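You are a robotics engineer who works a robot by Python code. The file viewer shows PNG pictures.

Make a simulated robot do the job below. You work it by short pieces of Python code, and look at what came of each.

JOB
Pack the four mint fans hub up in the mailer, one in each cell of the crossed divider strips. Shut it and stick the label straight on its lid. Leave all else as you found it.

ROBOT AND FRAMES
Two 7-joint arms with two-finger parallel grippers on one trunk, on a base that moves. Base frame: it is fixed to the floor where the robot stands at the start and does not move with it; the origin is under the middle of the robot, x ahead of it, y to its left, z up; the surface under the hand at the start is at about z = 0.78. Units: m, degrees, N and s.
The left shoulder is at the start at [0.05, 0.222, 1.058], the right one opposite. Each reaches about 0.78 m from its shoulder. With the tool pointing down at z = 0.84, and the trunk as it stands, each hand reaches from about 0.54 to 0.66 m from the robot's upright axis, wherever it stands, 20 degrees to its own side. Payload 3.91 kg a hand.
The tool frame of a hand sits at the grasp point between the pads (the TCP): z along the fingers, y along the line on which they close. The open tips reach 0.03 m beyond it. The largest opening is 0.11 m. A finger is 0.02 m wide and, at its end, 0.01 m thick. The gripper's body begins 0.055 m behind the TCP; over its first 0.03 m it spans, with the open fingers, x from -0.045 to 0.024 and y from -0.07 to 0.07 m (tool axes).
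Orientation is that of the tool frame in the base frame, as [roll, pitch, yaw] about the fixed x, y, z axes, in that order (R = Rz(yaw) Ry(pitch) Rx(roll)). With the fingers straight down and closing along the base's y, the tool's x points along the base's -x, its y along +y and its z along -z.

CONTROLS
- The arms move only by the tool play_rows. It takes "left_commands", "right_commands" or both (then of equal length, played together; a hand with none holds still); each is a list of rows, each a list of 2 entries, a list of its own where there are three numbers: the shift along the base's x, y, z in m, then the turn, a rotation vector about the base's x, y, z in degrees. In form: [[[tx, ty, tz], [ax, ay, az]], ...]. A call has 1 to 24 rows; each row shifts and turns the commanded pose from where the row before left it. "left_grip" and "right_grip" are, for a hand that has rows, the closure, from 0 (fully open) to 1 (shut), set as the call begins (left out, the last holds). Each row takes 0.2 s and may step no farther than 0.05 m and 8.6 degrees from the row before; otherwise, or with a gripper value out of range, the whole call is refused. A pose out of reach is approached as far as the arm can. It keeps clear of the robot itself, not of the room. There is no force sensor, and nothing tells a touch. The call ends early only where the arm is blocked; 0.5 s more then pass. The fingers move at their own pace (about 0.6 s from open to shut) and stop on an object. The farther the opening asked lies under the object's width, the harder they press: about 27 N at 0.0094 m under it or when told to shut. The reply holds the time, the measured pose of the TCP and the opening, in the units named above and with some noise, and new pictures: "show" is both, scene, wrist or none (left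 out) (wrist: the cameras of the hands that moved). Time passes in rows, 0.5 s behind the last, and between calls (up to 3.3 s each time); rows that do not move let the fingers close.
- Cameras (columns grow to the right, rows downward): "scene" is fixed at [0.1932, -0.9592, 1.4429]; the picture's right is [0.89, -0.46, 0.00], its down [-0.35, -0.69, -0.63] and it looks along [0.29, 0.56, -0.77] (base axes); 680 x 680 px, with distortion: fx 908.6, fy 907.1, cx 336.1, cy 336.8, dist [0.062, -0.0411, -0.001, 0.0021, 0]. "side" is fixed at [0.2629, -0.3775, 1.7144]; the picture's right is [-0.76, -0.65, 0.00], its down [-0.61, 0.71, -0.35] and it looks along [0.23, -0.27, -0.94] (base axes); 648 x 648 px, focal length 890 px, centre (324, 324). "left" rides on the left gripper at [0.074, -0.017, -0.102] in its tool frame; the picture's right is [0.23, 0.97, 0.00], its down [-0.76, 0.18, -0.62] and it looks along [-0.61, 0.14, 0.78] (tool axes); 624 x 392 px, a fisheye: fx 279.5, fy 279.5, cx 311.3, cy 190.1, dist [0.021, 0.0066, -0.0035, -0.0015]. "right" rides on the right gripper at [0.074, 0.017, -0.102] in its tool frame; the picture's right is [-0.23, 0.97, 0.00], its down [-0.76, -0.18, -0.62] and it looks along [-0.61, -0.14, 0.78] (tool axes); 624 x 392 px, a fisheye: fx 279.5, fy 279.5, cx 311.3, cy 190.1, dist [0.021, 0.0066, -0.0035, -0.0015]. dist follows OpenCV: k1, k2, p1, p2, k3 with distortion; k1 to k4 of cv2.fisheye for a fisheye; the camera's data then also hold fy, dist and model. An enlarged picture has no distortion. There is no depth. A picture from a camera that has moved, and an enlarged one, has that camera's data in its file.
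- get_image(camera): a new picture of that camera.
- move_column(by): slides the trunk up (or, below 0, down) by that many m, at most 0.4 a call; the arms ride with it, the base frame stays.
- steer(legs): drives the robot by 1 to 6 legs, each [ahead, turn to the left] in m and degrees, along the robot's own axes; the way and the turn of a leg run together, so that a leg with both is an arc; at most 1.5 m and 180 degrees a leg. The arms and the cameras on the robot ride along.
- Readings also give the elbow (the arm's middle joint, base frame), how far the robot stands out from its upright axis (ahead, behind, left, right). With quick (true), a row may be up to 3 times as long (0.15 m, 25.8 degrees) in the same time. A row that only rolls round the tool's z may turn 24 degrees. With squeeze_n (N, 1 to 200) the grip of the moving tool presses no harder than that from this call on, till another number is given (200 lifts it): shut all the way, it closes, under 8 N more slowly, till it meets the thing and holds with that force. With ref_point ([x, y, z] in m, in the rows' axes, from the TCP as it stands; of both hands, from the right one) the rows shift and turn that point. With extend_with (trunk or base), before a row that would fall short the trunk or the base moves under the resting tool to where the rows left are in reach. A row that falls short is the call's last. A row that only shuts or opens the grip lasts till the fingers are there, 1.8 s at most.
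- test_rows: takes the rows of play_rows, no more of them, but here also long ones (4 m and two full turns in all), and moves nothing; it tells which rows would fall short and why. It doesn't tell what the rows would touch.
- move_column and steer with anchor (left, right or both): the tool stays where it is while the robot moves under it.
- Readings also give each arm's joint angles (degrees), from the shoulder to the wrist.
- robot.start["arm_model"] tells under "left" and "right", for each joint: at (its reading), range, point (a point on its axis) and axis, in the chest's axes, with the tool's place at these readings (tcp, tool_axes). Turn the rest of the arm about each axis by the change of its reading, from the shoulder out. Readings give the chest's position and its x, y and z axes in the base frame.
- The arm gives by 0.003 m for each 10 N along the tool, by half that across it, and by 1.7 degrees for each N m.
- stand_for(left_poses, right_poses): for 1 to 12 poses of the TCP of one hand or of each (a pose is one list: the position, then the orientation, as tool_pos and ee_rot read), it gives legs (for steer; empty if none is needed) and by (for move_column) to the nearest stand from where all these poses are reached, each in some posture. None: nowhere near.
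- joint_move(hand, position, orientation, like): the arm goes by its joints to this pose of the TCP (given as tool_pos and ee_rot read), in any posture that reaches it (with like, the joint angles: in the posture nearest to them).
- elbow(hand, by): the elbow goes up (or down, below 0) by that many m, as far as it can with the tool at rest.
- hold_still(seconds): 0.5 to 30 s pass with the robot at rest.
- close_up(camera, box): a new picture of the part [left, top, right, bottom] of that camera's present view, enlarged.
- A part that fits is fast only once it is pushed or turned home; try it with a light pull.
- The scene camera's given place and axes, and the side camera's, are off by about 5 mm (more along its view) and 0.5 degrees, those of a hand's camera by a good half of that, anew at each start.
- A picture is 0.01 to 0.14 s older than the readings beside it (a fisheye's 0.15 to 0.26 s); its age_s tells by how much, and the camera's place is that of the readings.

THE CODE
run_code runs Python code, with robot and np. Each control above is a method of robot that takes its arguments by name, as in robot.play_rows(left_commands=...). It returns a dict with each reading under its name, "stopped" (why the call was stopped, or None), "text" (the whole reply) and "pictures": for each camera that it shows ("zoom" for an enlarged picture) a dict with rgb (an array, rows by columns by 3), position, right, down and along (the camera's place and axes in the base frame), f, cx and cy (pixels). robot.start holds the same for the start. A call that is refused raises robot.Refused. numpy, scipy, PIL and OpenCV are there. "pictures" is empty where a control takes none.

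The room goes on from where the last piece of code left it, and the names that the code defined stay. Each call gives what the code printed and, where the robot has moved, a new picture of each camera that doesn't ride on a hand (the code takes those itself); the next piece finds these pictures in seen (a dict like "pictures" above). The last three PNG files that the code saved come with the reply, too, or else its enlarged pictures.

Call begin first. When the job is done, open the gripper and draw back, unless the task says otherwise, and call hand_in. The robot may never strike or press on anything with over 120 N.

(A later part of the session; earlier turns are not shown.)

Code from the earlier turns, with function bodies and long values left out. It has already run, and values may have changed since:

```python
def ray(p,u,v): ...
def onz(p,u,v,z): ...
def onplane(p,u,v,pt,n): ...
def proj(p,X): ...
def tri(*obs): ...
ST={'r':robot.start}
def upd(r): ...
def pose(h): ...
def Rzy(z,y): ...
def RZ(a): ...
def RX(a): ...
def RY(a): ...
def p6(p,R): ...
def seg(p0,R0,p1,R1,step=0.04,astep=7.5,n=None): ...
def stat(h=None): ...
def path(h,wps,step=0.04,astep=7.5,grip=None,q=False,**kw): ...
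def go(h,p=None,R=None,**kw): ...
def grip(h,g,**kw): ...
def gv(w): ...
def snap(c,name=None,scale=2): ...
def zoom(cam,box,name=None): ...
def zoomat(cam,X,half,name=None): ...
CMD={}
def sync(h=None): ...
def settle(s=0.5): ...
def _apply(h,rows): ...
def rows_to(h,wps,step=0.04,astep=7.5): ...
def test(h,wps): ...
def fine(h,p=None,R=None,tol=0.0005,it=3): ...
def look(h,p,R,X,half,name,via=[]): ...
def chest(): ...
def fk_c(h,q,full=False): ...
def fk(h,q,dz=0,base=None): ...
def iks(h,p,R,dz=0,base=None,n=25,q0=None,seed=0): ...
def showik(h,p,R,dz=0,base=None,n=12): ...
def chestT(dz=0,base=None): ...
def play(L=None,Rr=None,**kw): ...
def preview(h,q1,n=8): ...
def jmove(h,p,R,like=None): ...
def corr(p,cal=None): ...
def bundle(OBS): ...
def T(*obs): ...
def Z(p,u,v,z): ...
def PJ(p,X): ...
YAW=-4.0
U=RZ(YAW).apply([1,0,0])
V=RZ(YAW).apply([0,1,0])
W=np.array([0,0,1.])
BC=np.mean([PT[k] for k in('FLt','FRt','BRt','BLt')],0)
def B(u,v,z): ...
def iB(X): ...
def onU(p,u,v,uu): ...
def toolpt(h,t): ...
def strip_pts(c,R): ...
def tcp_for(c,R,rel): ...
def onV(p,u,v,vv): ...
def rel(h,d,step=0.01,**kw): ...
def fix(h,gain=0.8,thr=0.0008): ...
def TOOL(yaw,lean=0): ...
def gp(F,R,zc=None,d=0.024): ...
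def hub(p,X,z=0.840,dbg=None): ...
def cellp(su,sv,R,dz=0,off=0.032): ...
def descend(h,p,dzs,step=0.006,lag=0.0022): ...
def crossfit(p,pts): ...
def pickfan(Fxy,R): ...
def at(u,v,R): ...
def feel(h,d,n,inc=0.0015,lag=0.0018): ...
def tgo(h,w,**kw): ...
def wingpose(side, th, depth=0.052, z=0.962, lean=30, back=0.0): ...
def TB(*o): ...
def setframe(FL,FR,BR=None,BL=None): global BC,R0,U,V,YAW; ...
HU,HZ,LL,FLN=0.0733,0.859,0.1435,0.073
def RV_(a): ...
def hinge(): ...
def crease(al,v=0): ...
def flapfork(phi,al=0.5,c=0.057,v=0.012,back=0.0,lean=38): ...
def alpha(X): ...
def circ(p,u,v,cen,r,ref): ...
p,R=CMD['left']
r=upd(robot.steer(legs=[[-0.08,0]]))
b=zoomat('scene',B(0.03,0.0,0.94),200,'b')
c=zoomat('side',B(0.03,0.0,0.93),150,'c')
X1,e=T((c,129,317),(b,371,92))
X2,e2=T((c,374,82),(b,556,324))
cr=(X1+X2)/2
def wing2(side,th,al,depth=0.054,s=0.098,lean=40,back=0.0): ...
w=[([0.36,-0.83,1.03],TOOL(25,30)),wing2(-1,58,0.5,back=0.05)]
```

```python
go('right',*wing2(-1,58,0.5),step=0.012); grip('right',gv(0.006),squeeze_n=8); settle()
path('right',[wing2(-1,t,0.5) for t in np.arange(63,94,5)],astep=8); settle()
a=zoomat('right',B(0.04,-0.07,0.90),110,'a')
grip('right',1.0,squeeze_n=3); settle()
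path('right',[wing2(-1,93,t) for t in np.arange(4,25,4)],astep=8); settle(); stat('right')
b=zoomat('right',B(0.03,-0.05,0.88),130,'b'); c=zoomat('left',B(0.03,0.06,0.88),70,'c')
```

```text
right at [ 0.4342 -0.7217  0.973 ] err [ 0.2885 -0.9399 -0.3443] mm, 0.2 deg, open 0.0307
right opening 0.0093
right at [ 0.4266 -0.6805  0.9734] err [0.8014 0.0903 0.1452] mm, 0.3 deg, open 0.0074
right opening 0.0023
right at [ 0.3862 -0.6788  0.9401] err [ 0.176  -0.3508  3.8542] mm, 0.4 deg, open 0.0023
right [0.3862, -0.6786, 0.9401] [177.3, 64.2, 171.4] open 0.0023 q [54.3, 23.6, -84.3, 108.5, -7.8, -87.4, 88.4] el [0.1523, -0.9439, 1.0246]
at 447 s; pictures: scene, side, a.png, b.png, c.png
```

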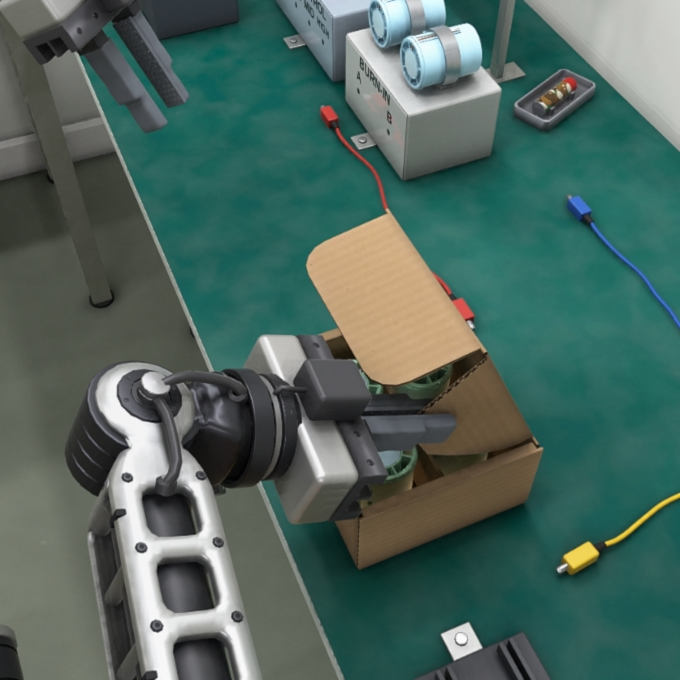

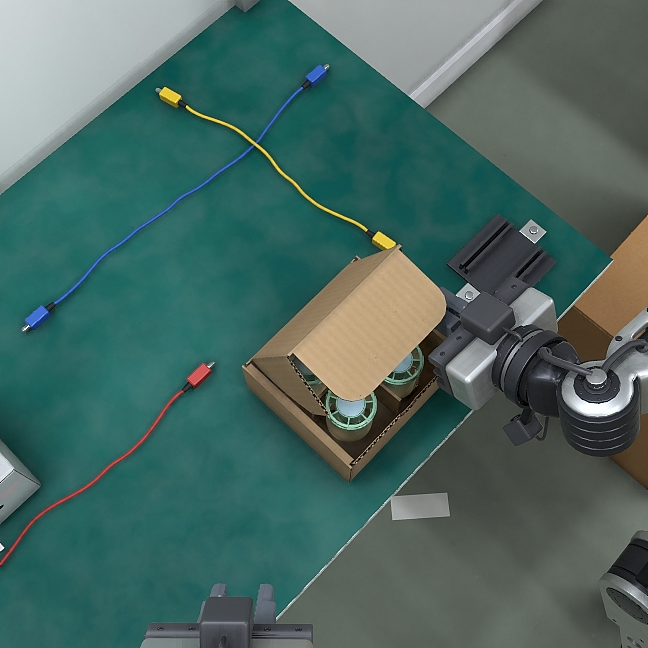

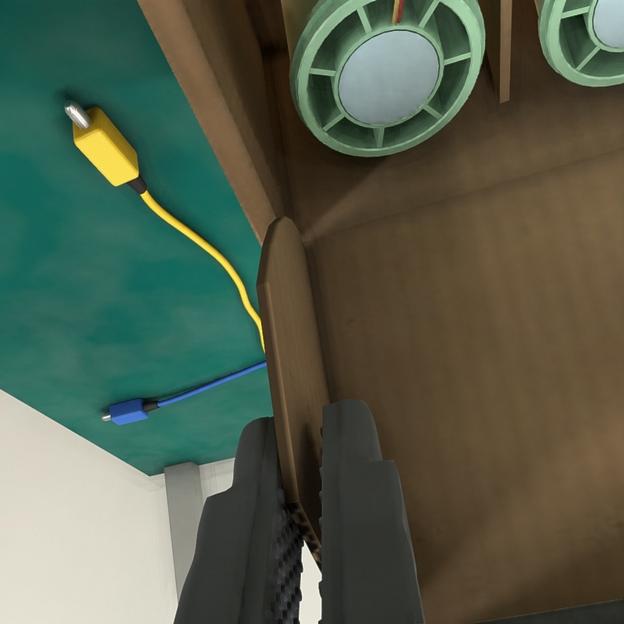

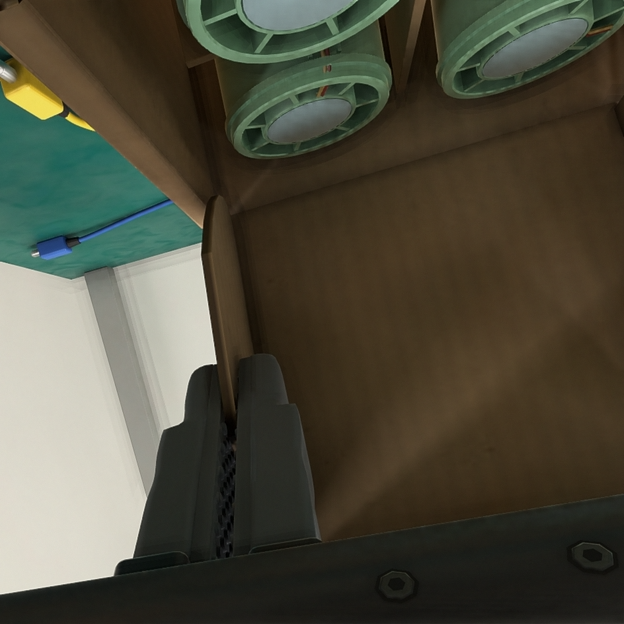

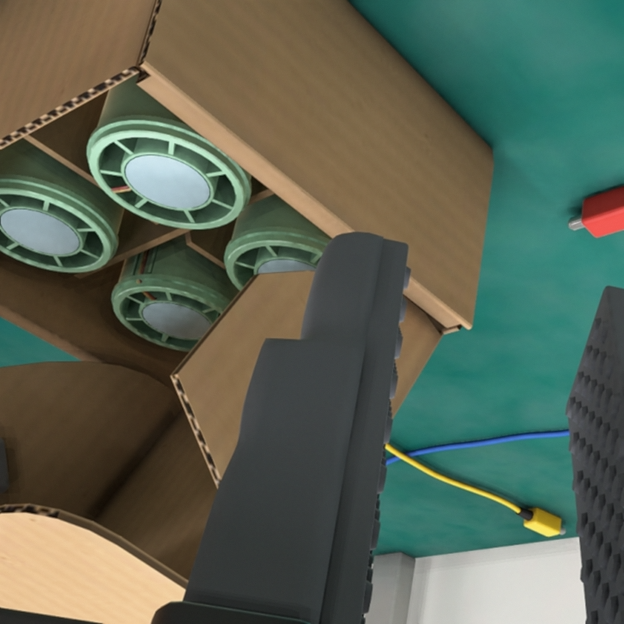

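```python
grip('left',0)
def up(w,dz): return (w[0]+W*dz,w[1])
path('right',[up(wing2(-1,93,t),0.002) for t in np.arange(26,39,4)],astep=8); settle(); stat('right'); print(pose('right')[0]-CMD['right'][0])
b=zoomat('right',B(0.01,-0.04,0.88),130,'b'); c=zoomat('left',B(0.01,0.06,0.88),65,'c'); a=zoomat('side',B(0,0,0.88),125,'a')
```

```text
left opening 0.1098
right at [ 0.3704 -0.6776  0.9106] err [-0.1931  0.0185  0.9891] mm, 0.5 deg, open 0.0023
right [0.3705, -0.6776, 0.9108] [172.2, 78.3, 166.9] open 0.0023 q [48.4, 23.0, -92.2, 104.1, -30.7, -86.5, 98.6] el [0.1364, -0.9392, 1.0022]
[-0.0001  0.      0.0012]
at 449 s; pictures: scene, side, b.png, c.png, a.png
```

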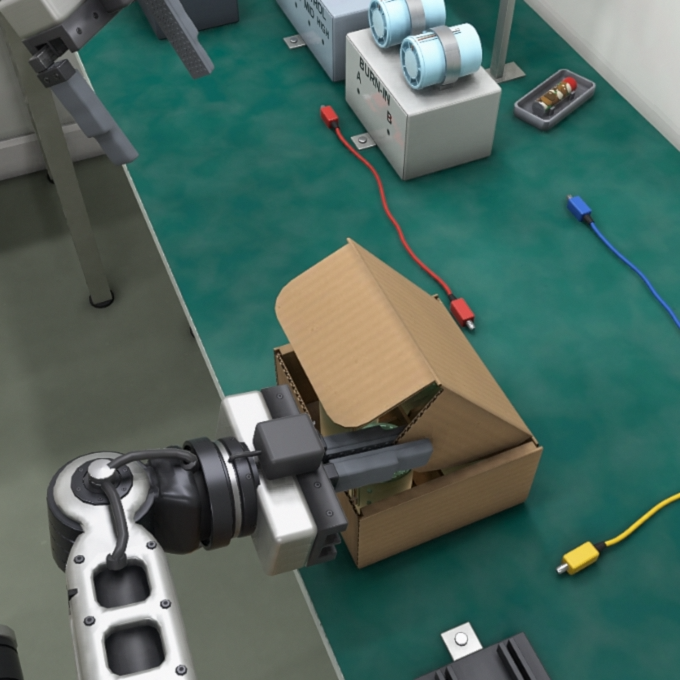

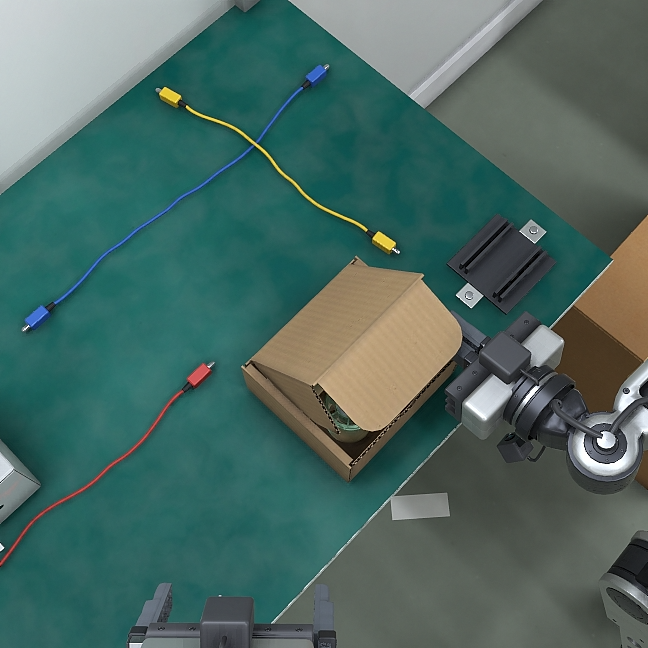

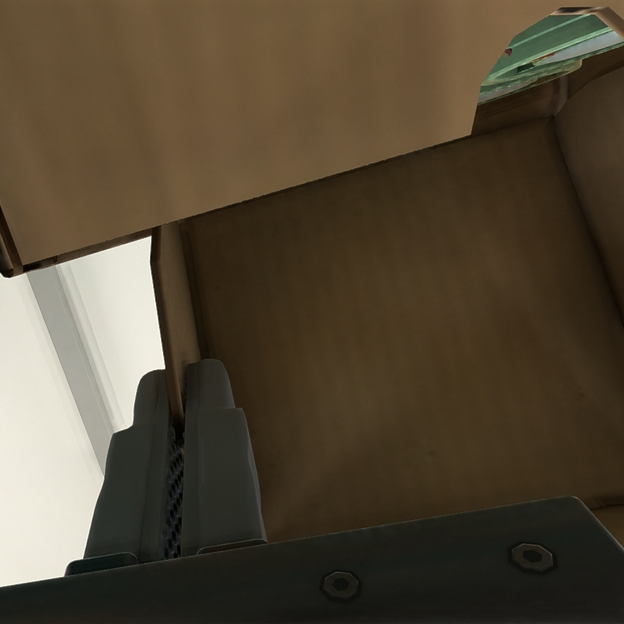

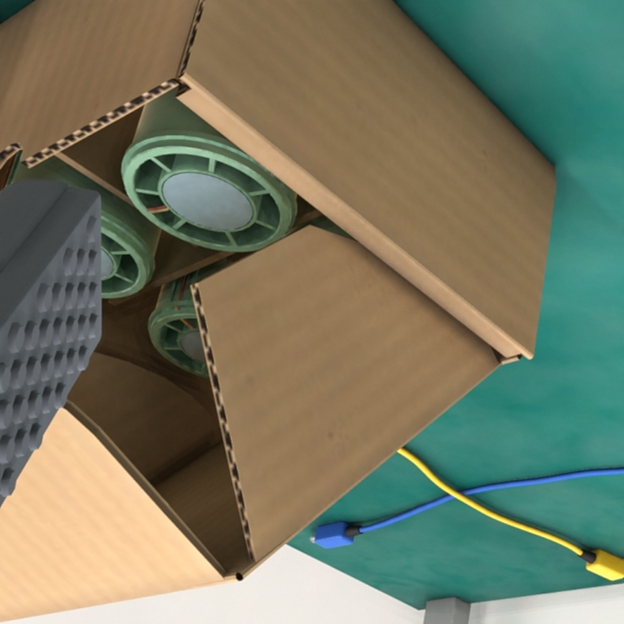

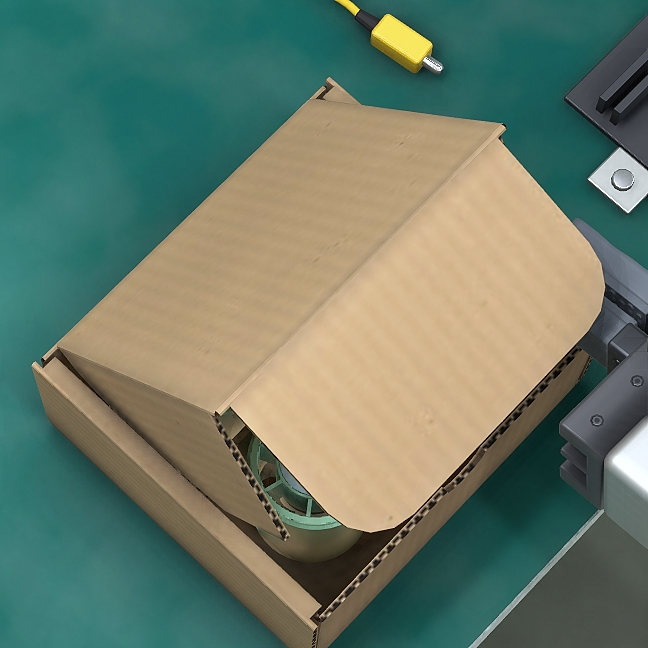

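```python
b=zoomat('scene',B(-0.01,0,0.90),140,'b')
X1,e=T((a,217,413),(seen['scene']|{'cam':'scene'},349,240));X2,e2=T((a,504,127),(seen['scene']|{'cam':'scene'},440,387));print(iB(X1),iB(X2),alpha(X1),alpha(X2),e,e2)
path('right',[up(wing2(-1,92,t),0.002) for t in (41,44,47)],astep=8); settle(); stat('right'); print(pose('right')[0]-CMD['right'][0])
b=zoomat('scene',B(-0.01,0,0.89),140,'b'); c=zoomat('left',B(-0.01,0.06,0.88),65,'c'); a=zoomat('side',B(0,0,0.88),125,'a')
```

```text
[-0.014   0.0732  0.9702] [-0.0158 -0.0723  0.9702] (np.float64(38.130617575836034), np.float64(0.14132211933672334)) (np.float64(38.72176026767059), np.float64(0.14247667603789058)) [0.0006, 0.0006] [0.0001, 0.0001]
right at [ 0.3654 -0.6781  0.8908] err [0.971  0.3766 1.2755] mm, 0.4 deg, open 0.0023
right [0.3655, -0.6784, 0.891] [154.8, 86.7, 150.6] open 0.0023 q [46.3, 22.0, -97.6, 97.8, -43.0, -86.6, 106.5] el [0.1298, -0.9369, 0.9923]
[0.0011 0.0001 0.0015]
at 451 s; pictures: scene, side, b.png, c.png, a.png
```

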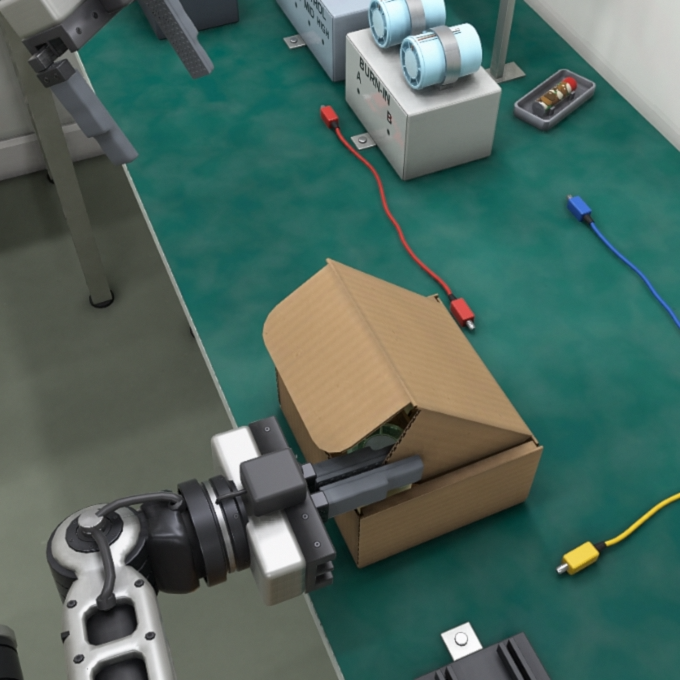

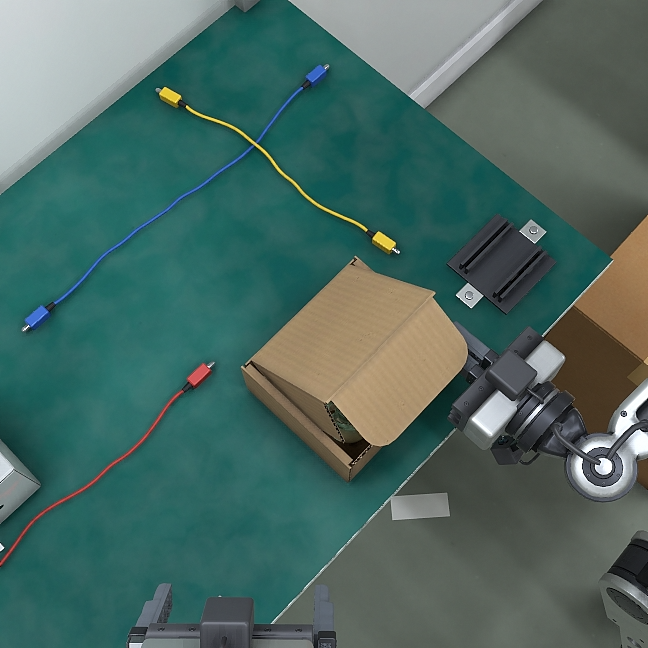

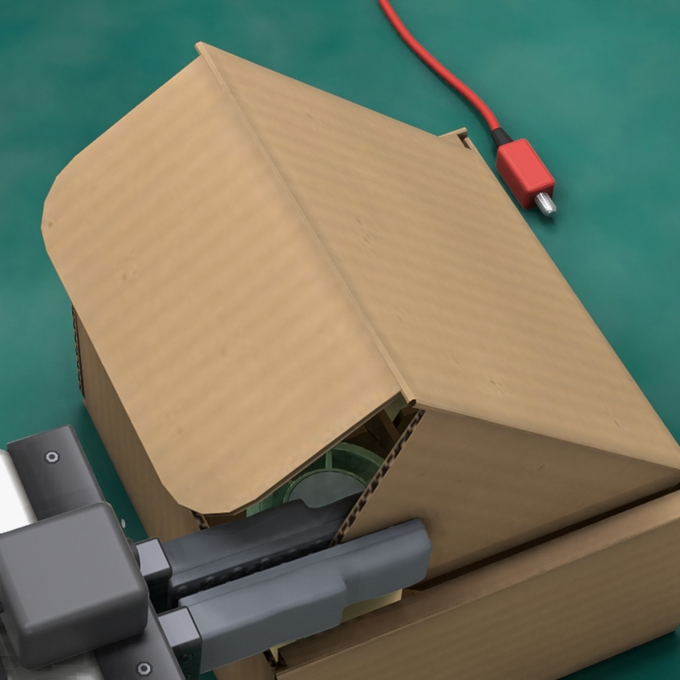

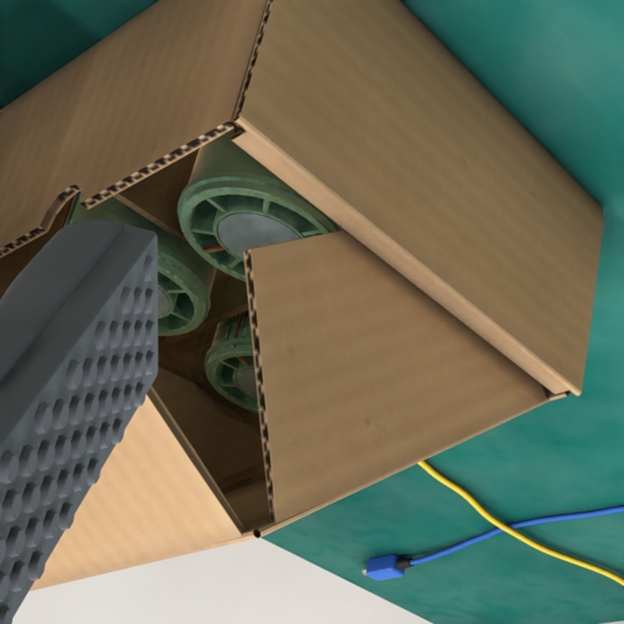

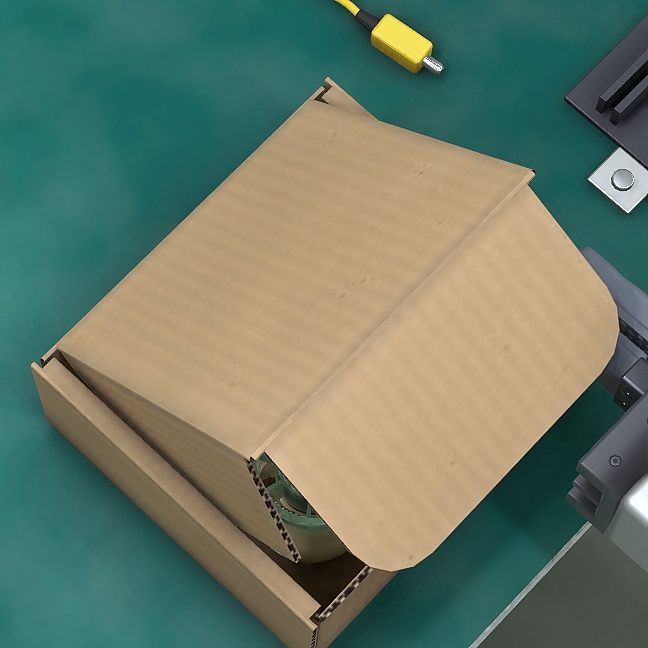

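```python
X1,e=T((a,250,460),(b,198,45),(c,257,534));X2,e2=T((a,533,172),(b,412,403));print(iB(X1),iB(X2),alpha(X1),alpha(X2),e,e2)
cr=(X1+X2)/2; print('flap abs',circ(a,510,468,cr,0.073,125),circ(b,110,375,cr,0.073,125))
LL=0.1418
def tip_to(P,n,R,gap=0.0):
    """TCP position so that the shut fingertip touches the plane (point P, outward normal n) at P"""
    nl=R.inv().apply(n);half=np.array([0.0095,0.0095,0.01]);r=0.003
    loc=np.array([0,0,0.022])-np.clip(nl*6,-1,1)*(half-r)-nl*r
    return P+n*gap-R.apply(loc)
def lidpt(al,s,v): 
    Q=RV_(al); n=Q.apply(U); return hinge()+V*v+Q.apply(W)*s+n*0.0015,n
RLp=TOOL(YAW-90,22)
def lidtip(al,gap=0,s=0.112,v=0.022,R=None):
    R=R or RLp; P,n=lidpt(al,s,v); return tip_to(P,n,R,gap),R
al0=alpha(cr)[0]
w=[(B(0.0,0.13,1.04),RLp),(lidtip(al0,0.012)[0]+W*.04,RLp),lidtip(al0,0.012)]
test('left',w+[lidtip(al0),lidtip(70),lidtip(90)])
tgo('left',w,grip=1.0,squeeze_n=30,step=0.025); go('left',*lidtip(al0,0.002),step=0.004); settle(); stat('left'); print(pose('left')[0]-CMD['left'][0])
b=zoomat('scene',B(-0.01,0,0.91),140,'b'); c=zoomat('left',B(-0.03,0.04,0.91),130,'c')
```

```text
[-0.0313  0.0742  0.9557] [-0.0321 -0.0716  0.9566] (np.float64(47.252817685651614), np.float64(0.14250155886734858)) (np.float64(47.18886423957555), np.float64(0.1436251892351471)) [0.0006, 0.0008, 0.0011] [0.0, 0.0]
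flap abs 121.61882029296896 123.42822096748037
every row is in reach
left at [ 0.4371 -0.5847  0.9782] err [1.6489 1.2016 1.6984] mm, 0.2 deg, open 0.0
left at [ 0.4293 -0.5861  0.9709] err [ 0.6308 -0.5635  1.7382] mm, 0.2 deg, open 0.0
left [0.4294, -0.5861, 0.9712] [-179.9, 21.8, 87.0] open 0.0 q [80.6, 21.1, -81.7, 68.6, 95.6, -76.0, -46.2] el [0.2269, -0.3118, 1.1432]
[ 0.0007 -0.0006  0.002 ]
at 456 s; pictures: scene, side, b.png, c.png
```

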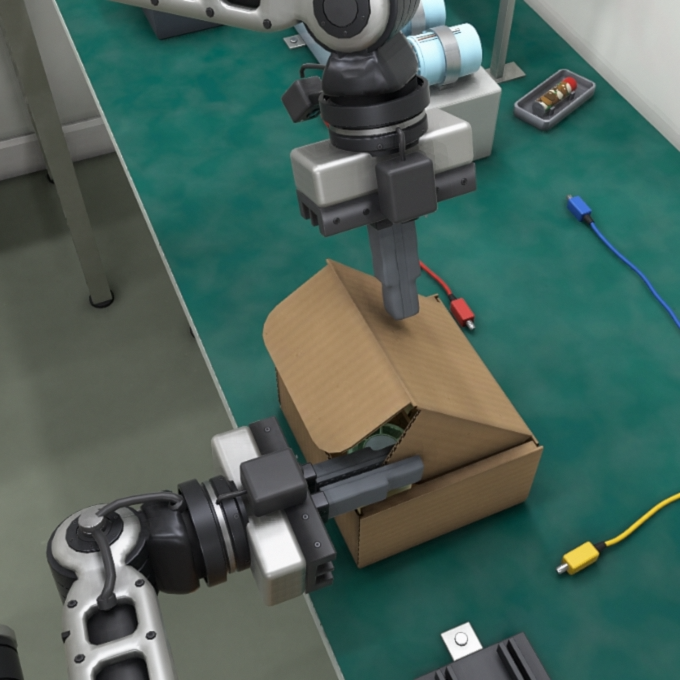

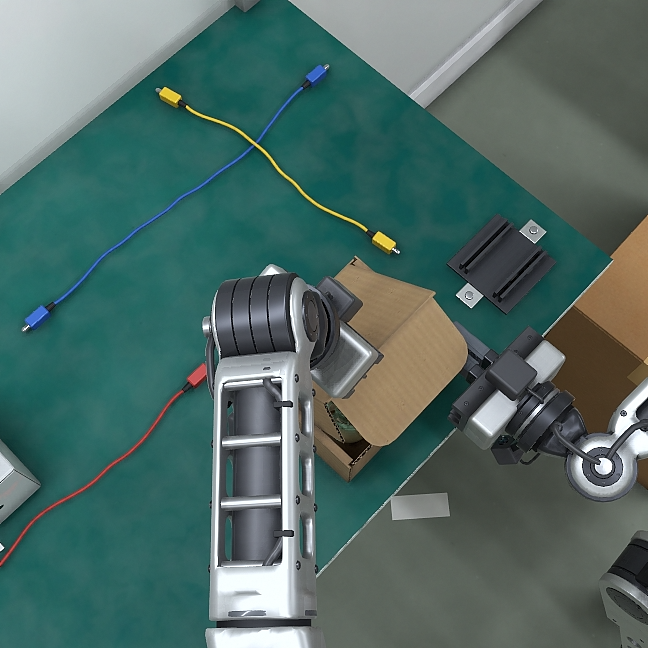

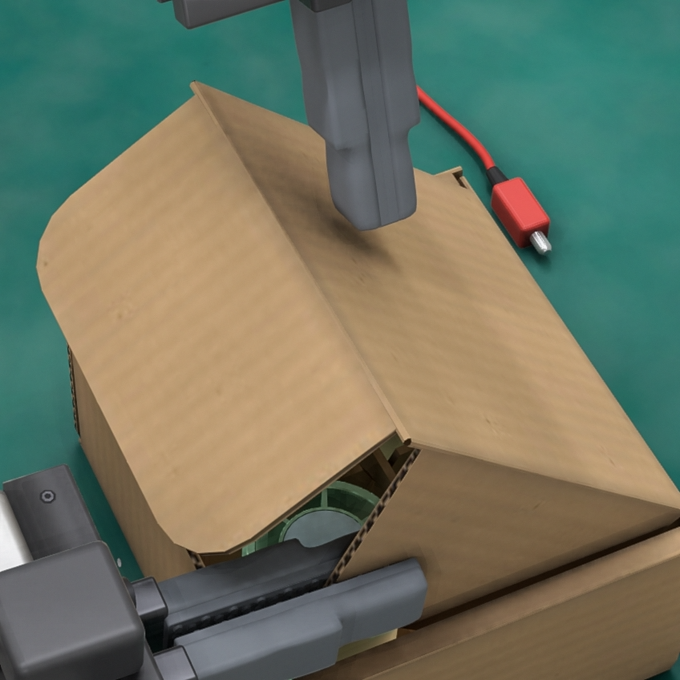

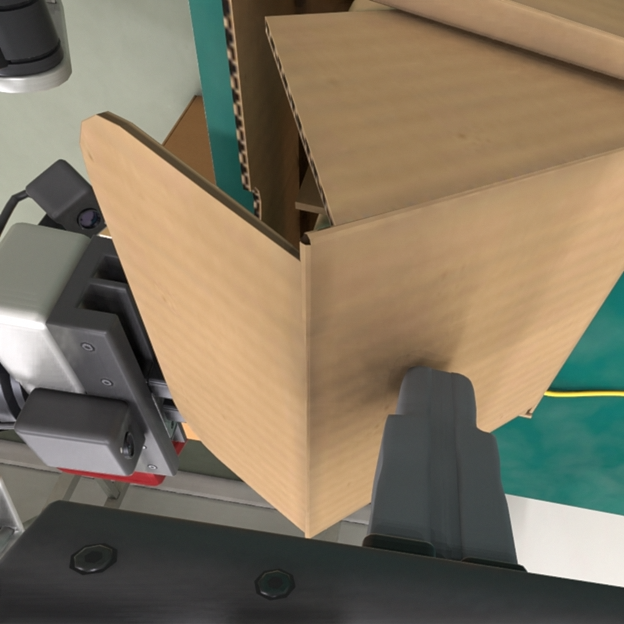

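```python
HU,LL=0.0722,0.1423
grip('right',gv(0.016),squeeze_n=30); p,R=CMD['right']
tgo('right',[(p-R.apply([0,0,0.05]),None),(p-R.apply([0,0,0.095])-V*.02,None)],step=0.012); settle(); stat('right')
b=zoomat('scene',B(-0.02,0,0.89),140,'b'); c=zoomat('left',B(-0.04,0.06,0.89),130,'c')
```

```text
right opening 0.0156
right at [ 0.2695 -0.6924  0.8954] err [ 0.7388 -1.1785  0.8764] mm, 0.3 deg, open 0.0156
right [0.2697, -0.6923, 0.8954] [156.0, 86.7, 151.9] open 0.0156 q [39.6, 26.8, -103.3, 112.8, -52.0, -98.8, 102.4] el [0.0953, -0.9577, 0.9759]
at 459 s; pictures: scene, side, b.png, c.png
```

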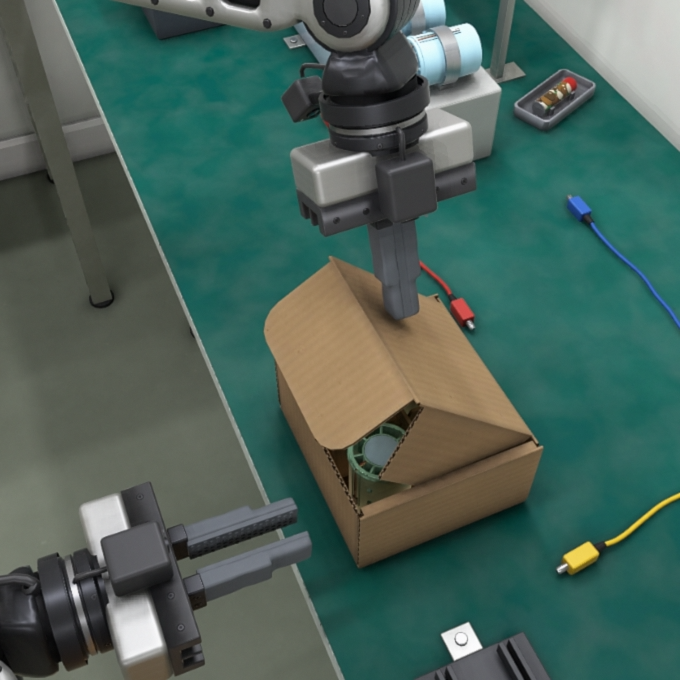

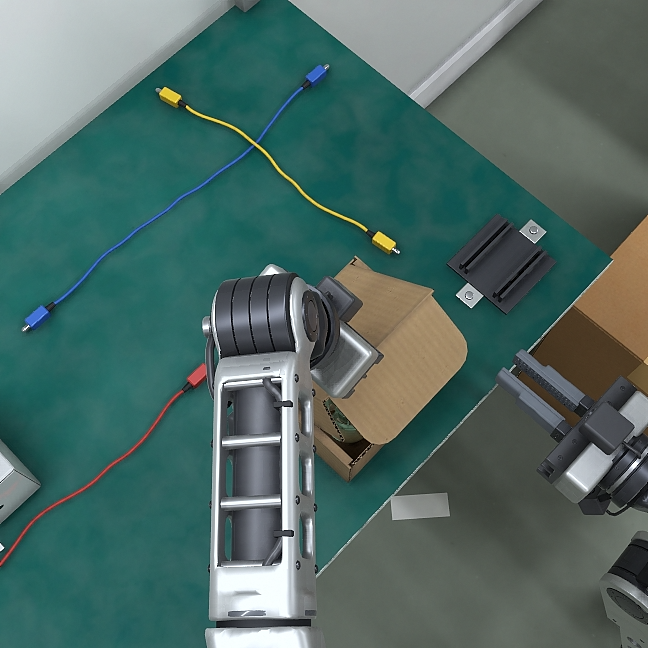

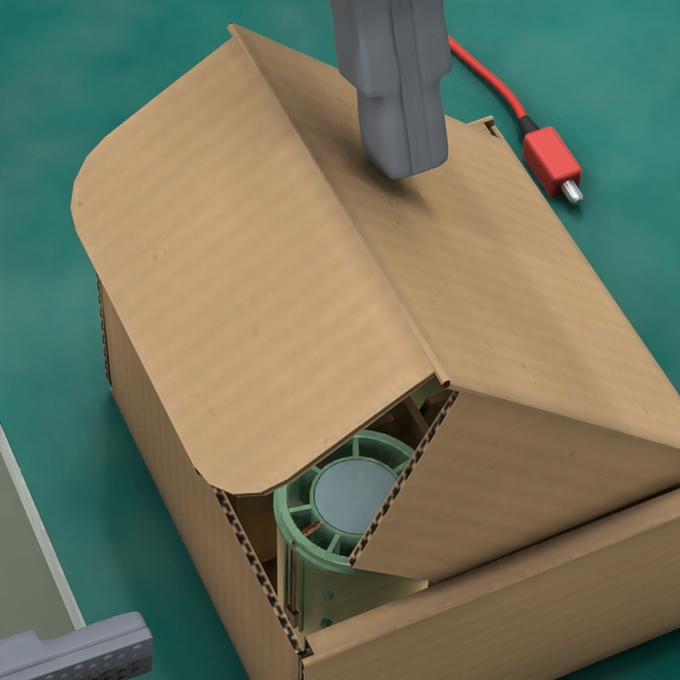

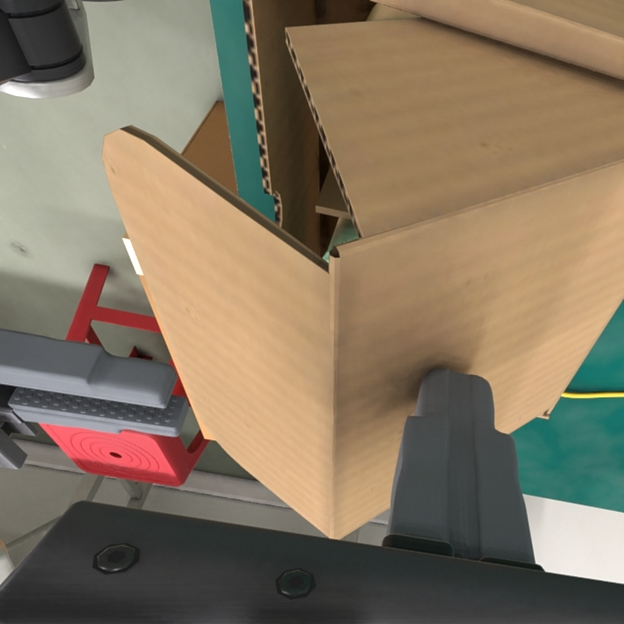

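```python
RRp=TOOL(YAW+10,77)
def flappt(al,phi,c,v):
    Q=RV_(al+phi); n=Q.apply(U); return crease(al,v)+Q.apply(W)*c+n*0.0015,n
def flaptip(al,phi,gap=0,c=0.053,v=-0.025):
    P,n=flappt(al,phi,c,v)
    # lower edge of the shut tip, as the tool is flatter than the flap's normal
    nl=RRp.inv().apply(n); loc=np.array([0.0065,0,0.029])-nl*0.003
    return P+n*gap-RRp.apply(loc),RRp
w=[(CMD['right'][0]+W*.04,RRp),(flaptip(46.3,76,0.012)[0]-U*.04,RRp),flaptip(46.3,76,0.012)]
test('right',w+[flaptip(46.3,76),flaptip(46.3,106),flaptip(65,106)])
tgo('right',w,grip=1.0,step=0.02); go('right',*flaptip(46.3,76,0.001),step=0.004)
path('right',[flaptip(46.5,t) for t in (80,84,88,92)],step=0.004); settle(); print(pose('right')[0]-CMD['right'][0])
b=zoomat('scene',B(-0.02,0,0.89),140,'b'); c=zoomat('left',B(-0.04,0.06,0.89),130,'c')
```

```text
every row is in reach
right at [ 0.3132 -0.6363  0.9572] err [ 0.0952 -0.4129  1.4043] mm, 0.2 deg, open 0.0
right at [ 0.3188 -0.6356  0.9491] err [-0.1742  0.6031  2.6022] mm, 0.2 deg, open 0.0
right at [ 0.3281 -0.6365  0.9337] err [0.2326 0.1818 0.603 ] mm, 0.2 deg, open 0.0
[ 0.0006 -0.0001  0.0009]
at 464 s; pictures: scene, side, b.png, c.png
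```

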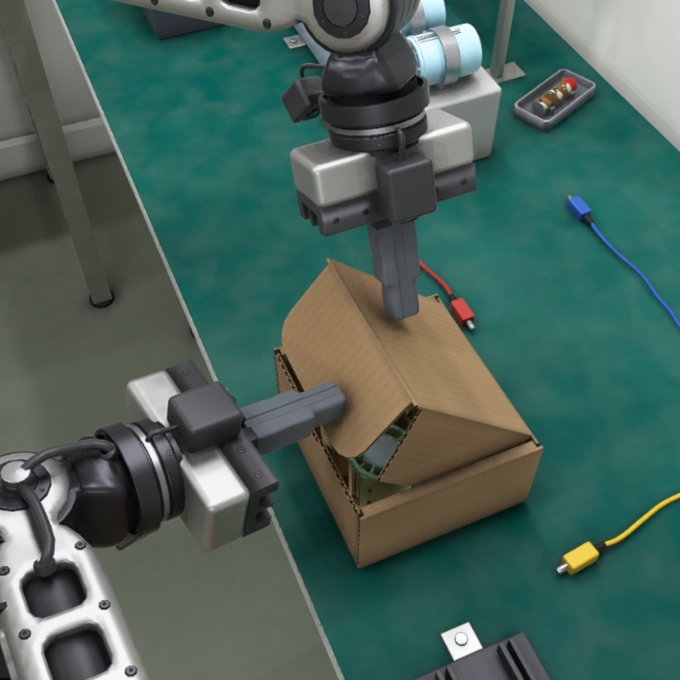

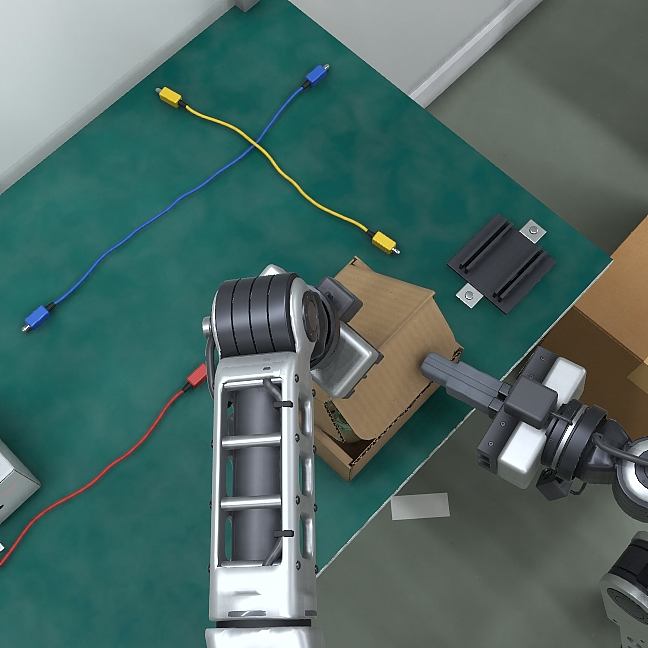

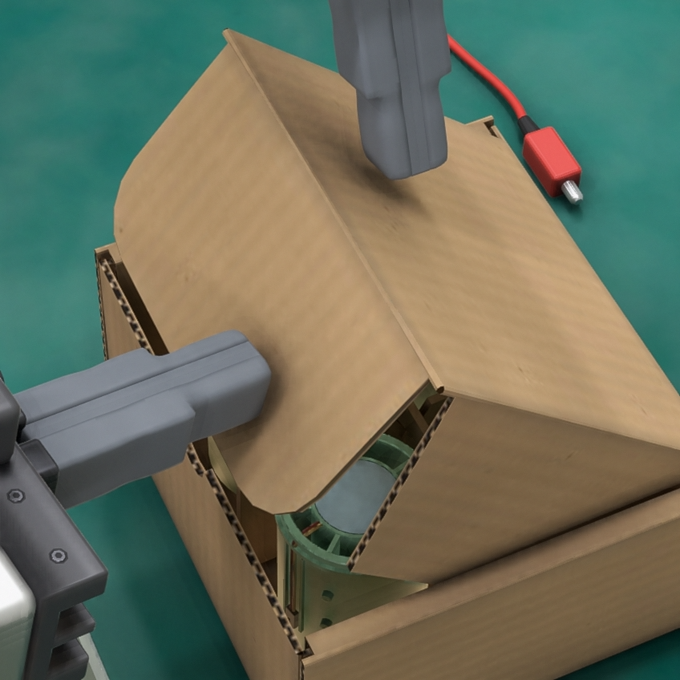

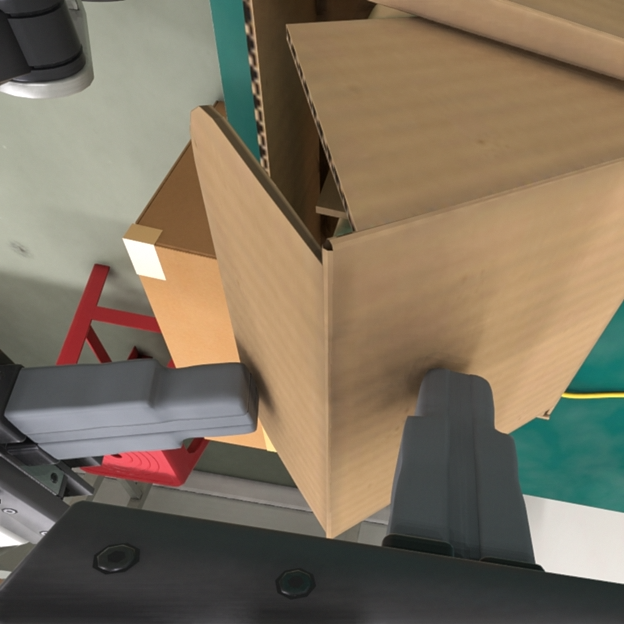

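```python
def path2(wl,wr,step=0.005,**kw):
    L=[];Rr=[];pl,Rl=CMD['left'];pr,Rq=CMD['right']
    for (p1,R1),(p2,R2) in zip(wl,wr):
        n=max(len(seg(pl,Rl,p1,R1,step)),len(seg(pr,Rq,p2,R2,step)))
        L+=seg(pl,Rl,p1,R1,n=n);Rr+=seg(pr,Rq,p2,R2,n=n);pl,Rl,pr,Rq=p1,R1,p2,R2
    play(L,Rr,**kw);settle()
    print('err L',np.round((pose('left')[0]-CMD['left'][0])*1000,1),'R',np.round((pose('right')[0]-CMD['right'][0])*1000,1))
st=[(47,96),(47.5,100),(49,103),(52,104.5),(55,105),(57.5,105)]
path2([lidtip(a_,0.0) for a_,f in st],[flaptip(a_,f) for a_,f in st])
b=zoomat('scene',B(-0.05,-0.02,0.88),100,'b'); c=zoomat('left',B(-0.06,0.04,0.88),80,'c'); a=zoomat('side',B(-0.06,0.02,0.87),70,'a')
```

```text
err L [-0.   1.5  1.2] R [ 0.2 -0.1  2. ]
at 467 s; pictures: scene, side, b.png, c.png, a.png
```

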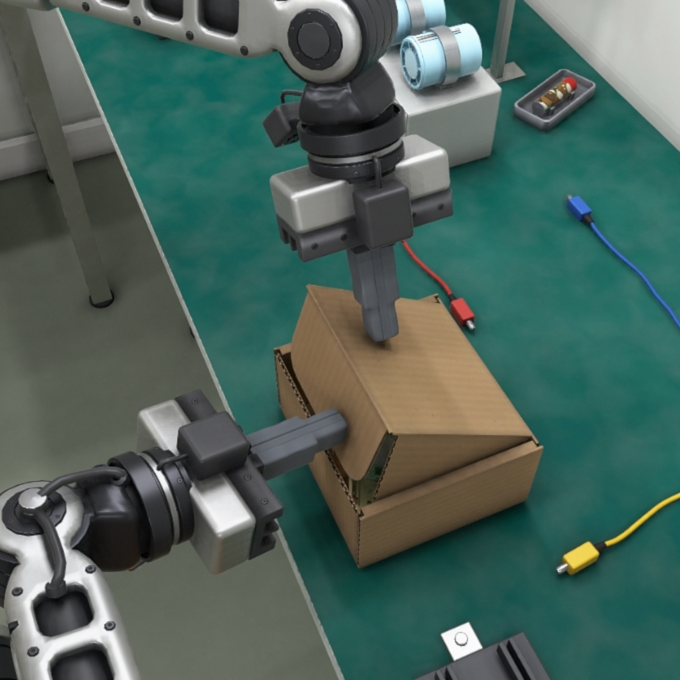

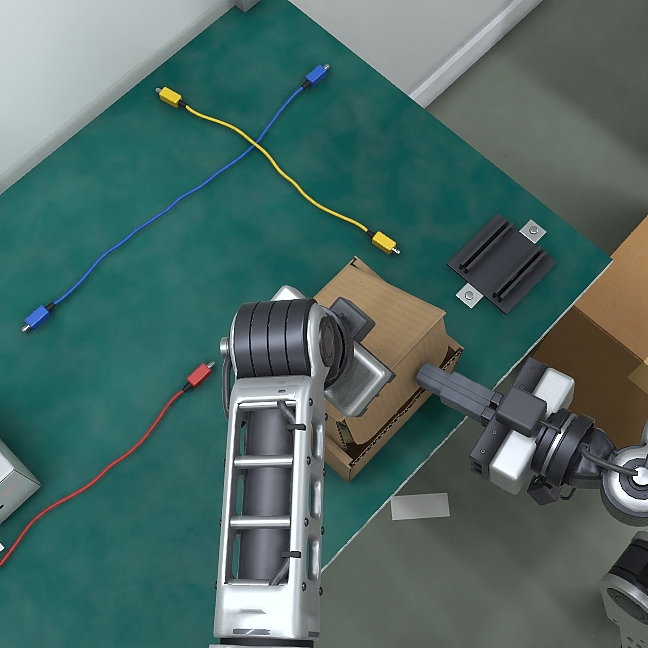

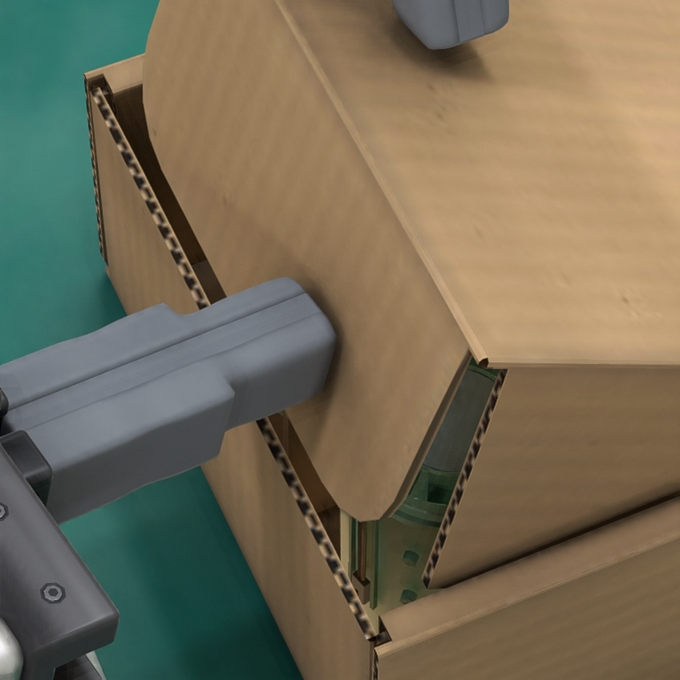

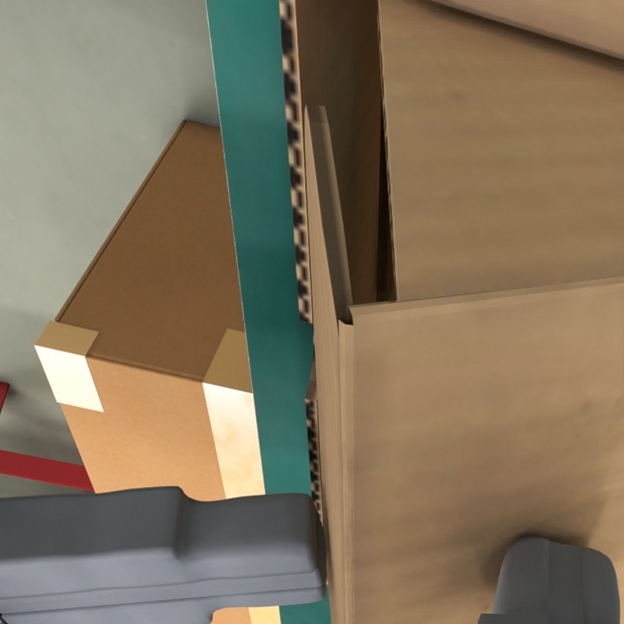

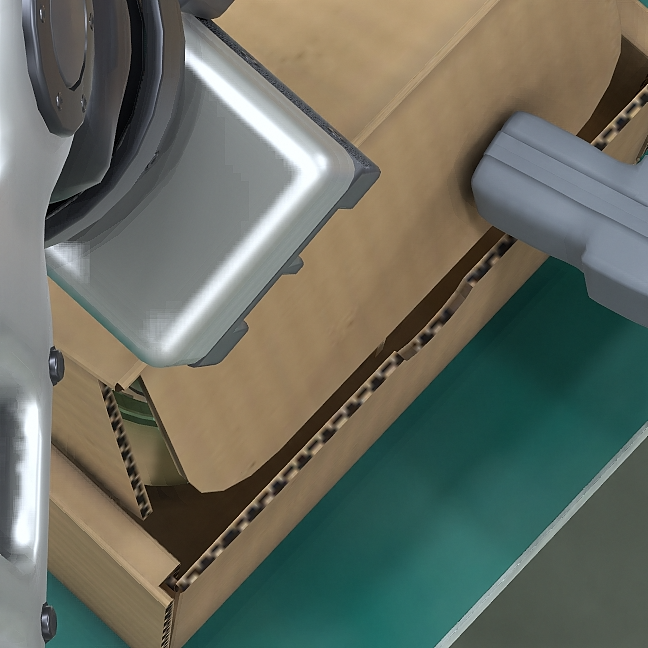

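```python
def line_uz(*obs):
    A=np.zeros((2,2));bb=np.zeros(2)
    for p,u,v in obs:
        o,d=ray(corr(p),u,v);o2=np.array([(o-BC)@U,o[2]]);d2=np.array([d@U,d@W]);d2/=np.linalg.norm(d2)
        M=np.eye(2)-np.outer(d2,d2);A+=M;bb+=M@o2
    return np.linalg.solve(A,bb)
tip=line_uz((c,310,200),(a,330,398),(b,186,226)); wall=line_uz((c,304,200),(a,338,408),(b,170,232))
print('tip',tip,'wall',wall,'r',np.hypot(tip[0]-HU,tip[1]-HZ),np.hypot(wall[0]-HU,wall[1]-HZ))
X1,e=T((a,118,388),(c,346,318));print(iB(X1),alpha(X1),e); print(alpha(B(*onV(b,484,363,-0.072))))
```

```text
tip [-0.0712  0.8648] wall [-0.0736  0.8596] r 0.14347497956262373 0.1458046343877826
[-0.0488  0.0749  0.9361] (np.float64(57.48897854243269), np.float64(0.14344117363945674)) [0.0004, 0.0004]
(np.float64(57.43936568009706), np.float64(0.14338746312373202))
at 467 s; pictures: none, as the robot has not moved
```

```python
st=[(59,105.7),(60.5,105.7),(62,105.7),(63.5,105.3)]
path2([lidtip(a_,0.0) for a_,f in st],[flaptip(a_,f) for a_,f in st],step=0.002)
b=zoomat('scene',B(-0.05,-0.02,0.88),100,'b'); c=zoomat('left',B(-0.06,0.04,0.88),80,'c'); a=zoomat('side',B(-0.06,0.02,0.87),70,'a')
```

```text
err L [-0.7  2.1  0.1] R [ 0.4 -1.2  2.1]
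at 470 s; pictures: scene, side, b.png, c.png, a.png
```

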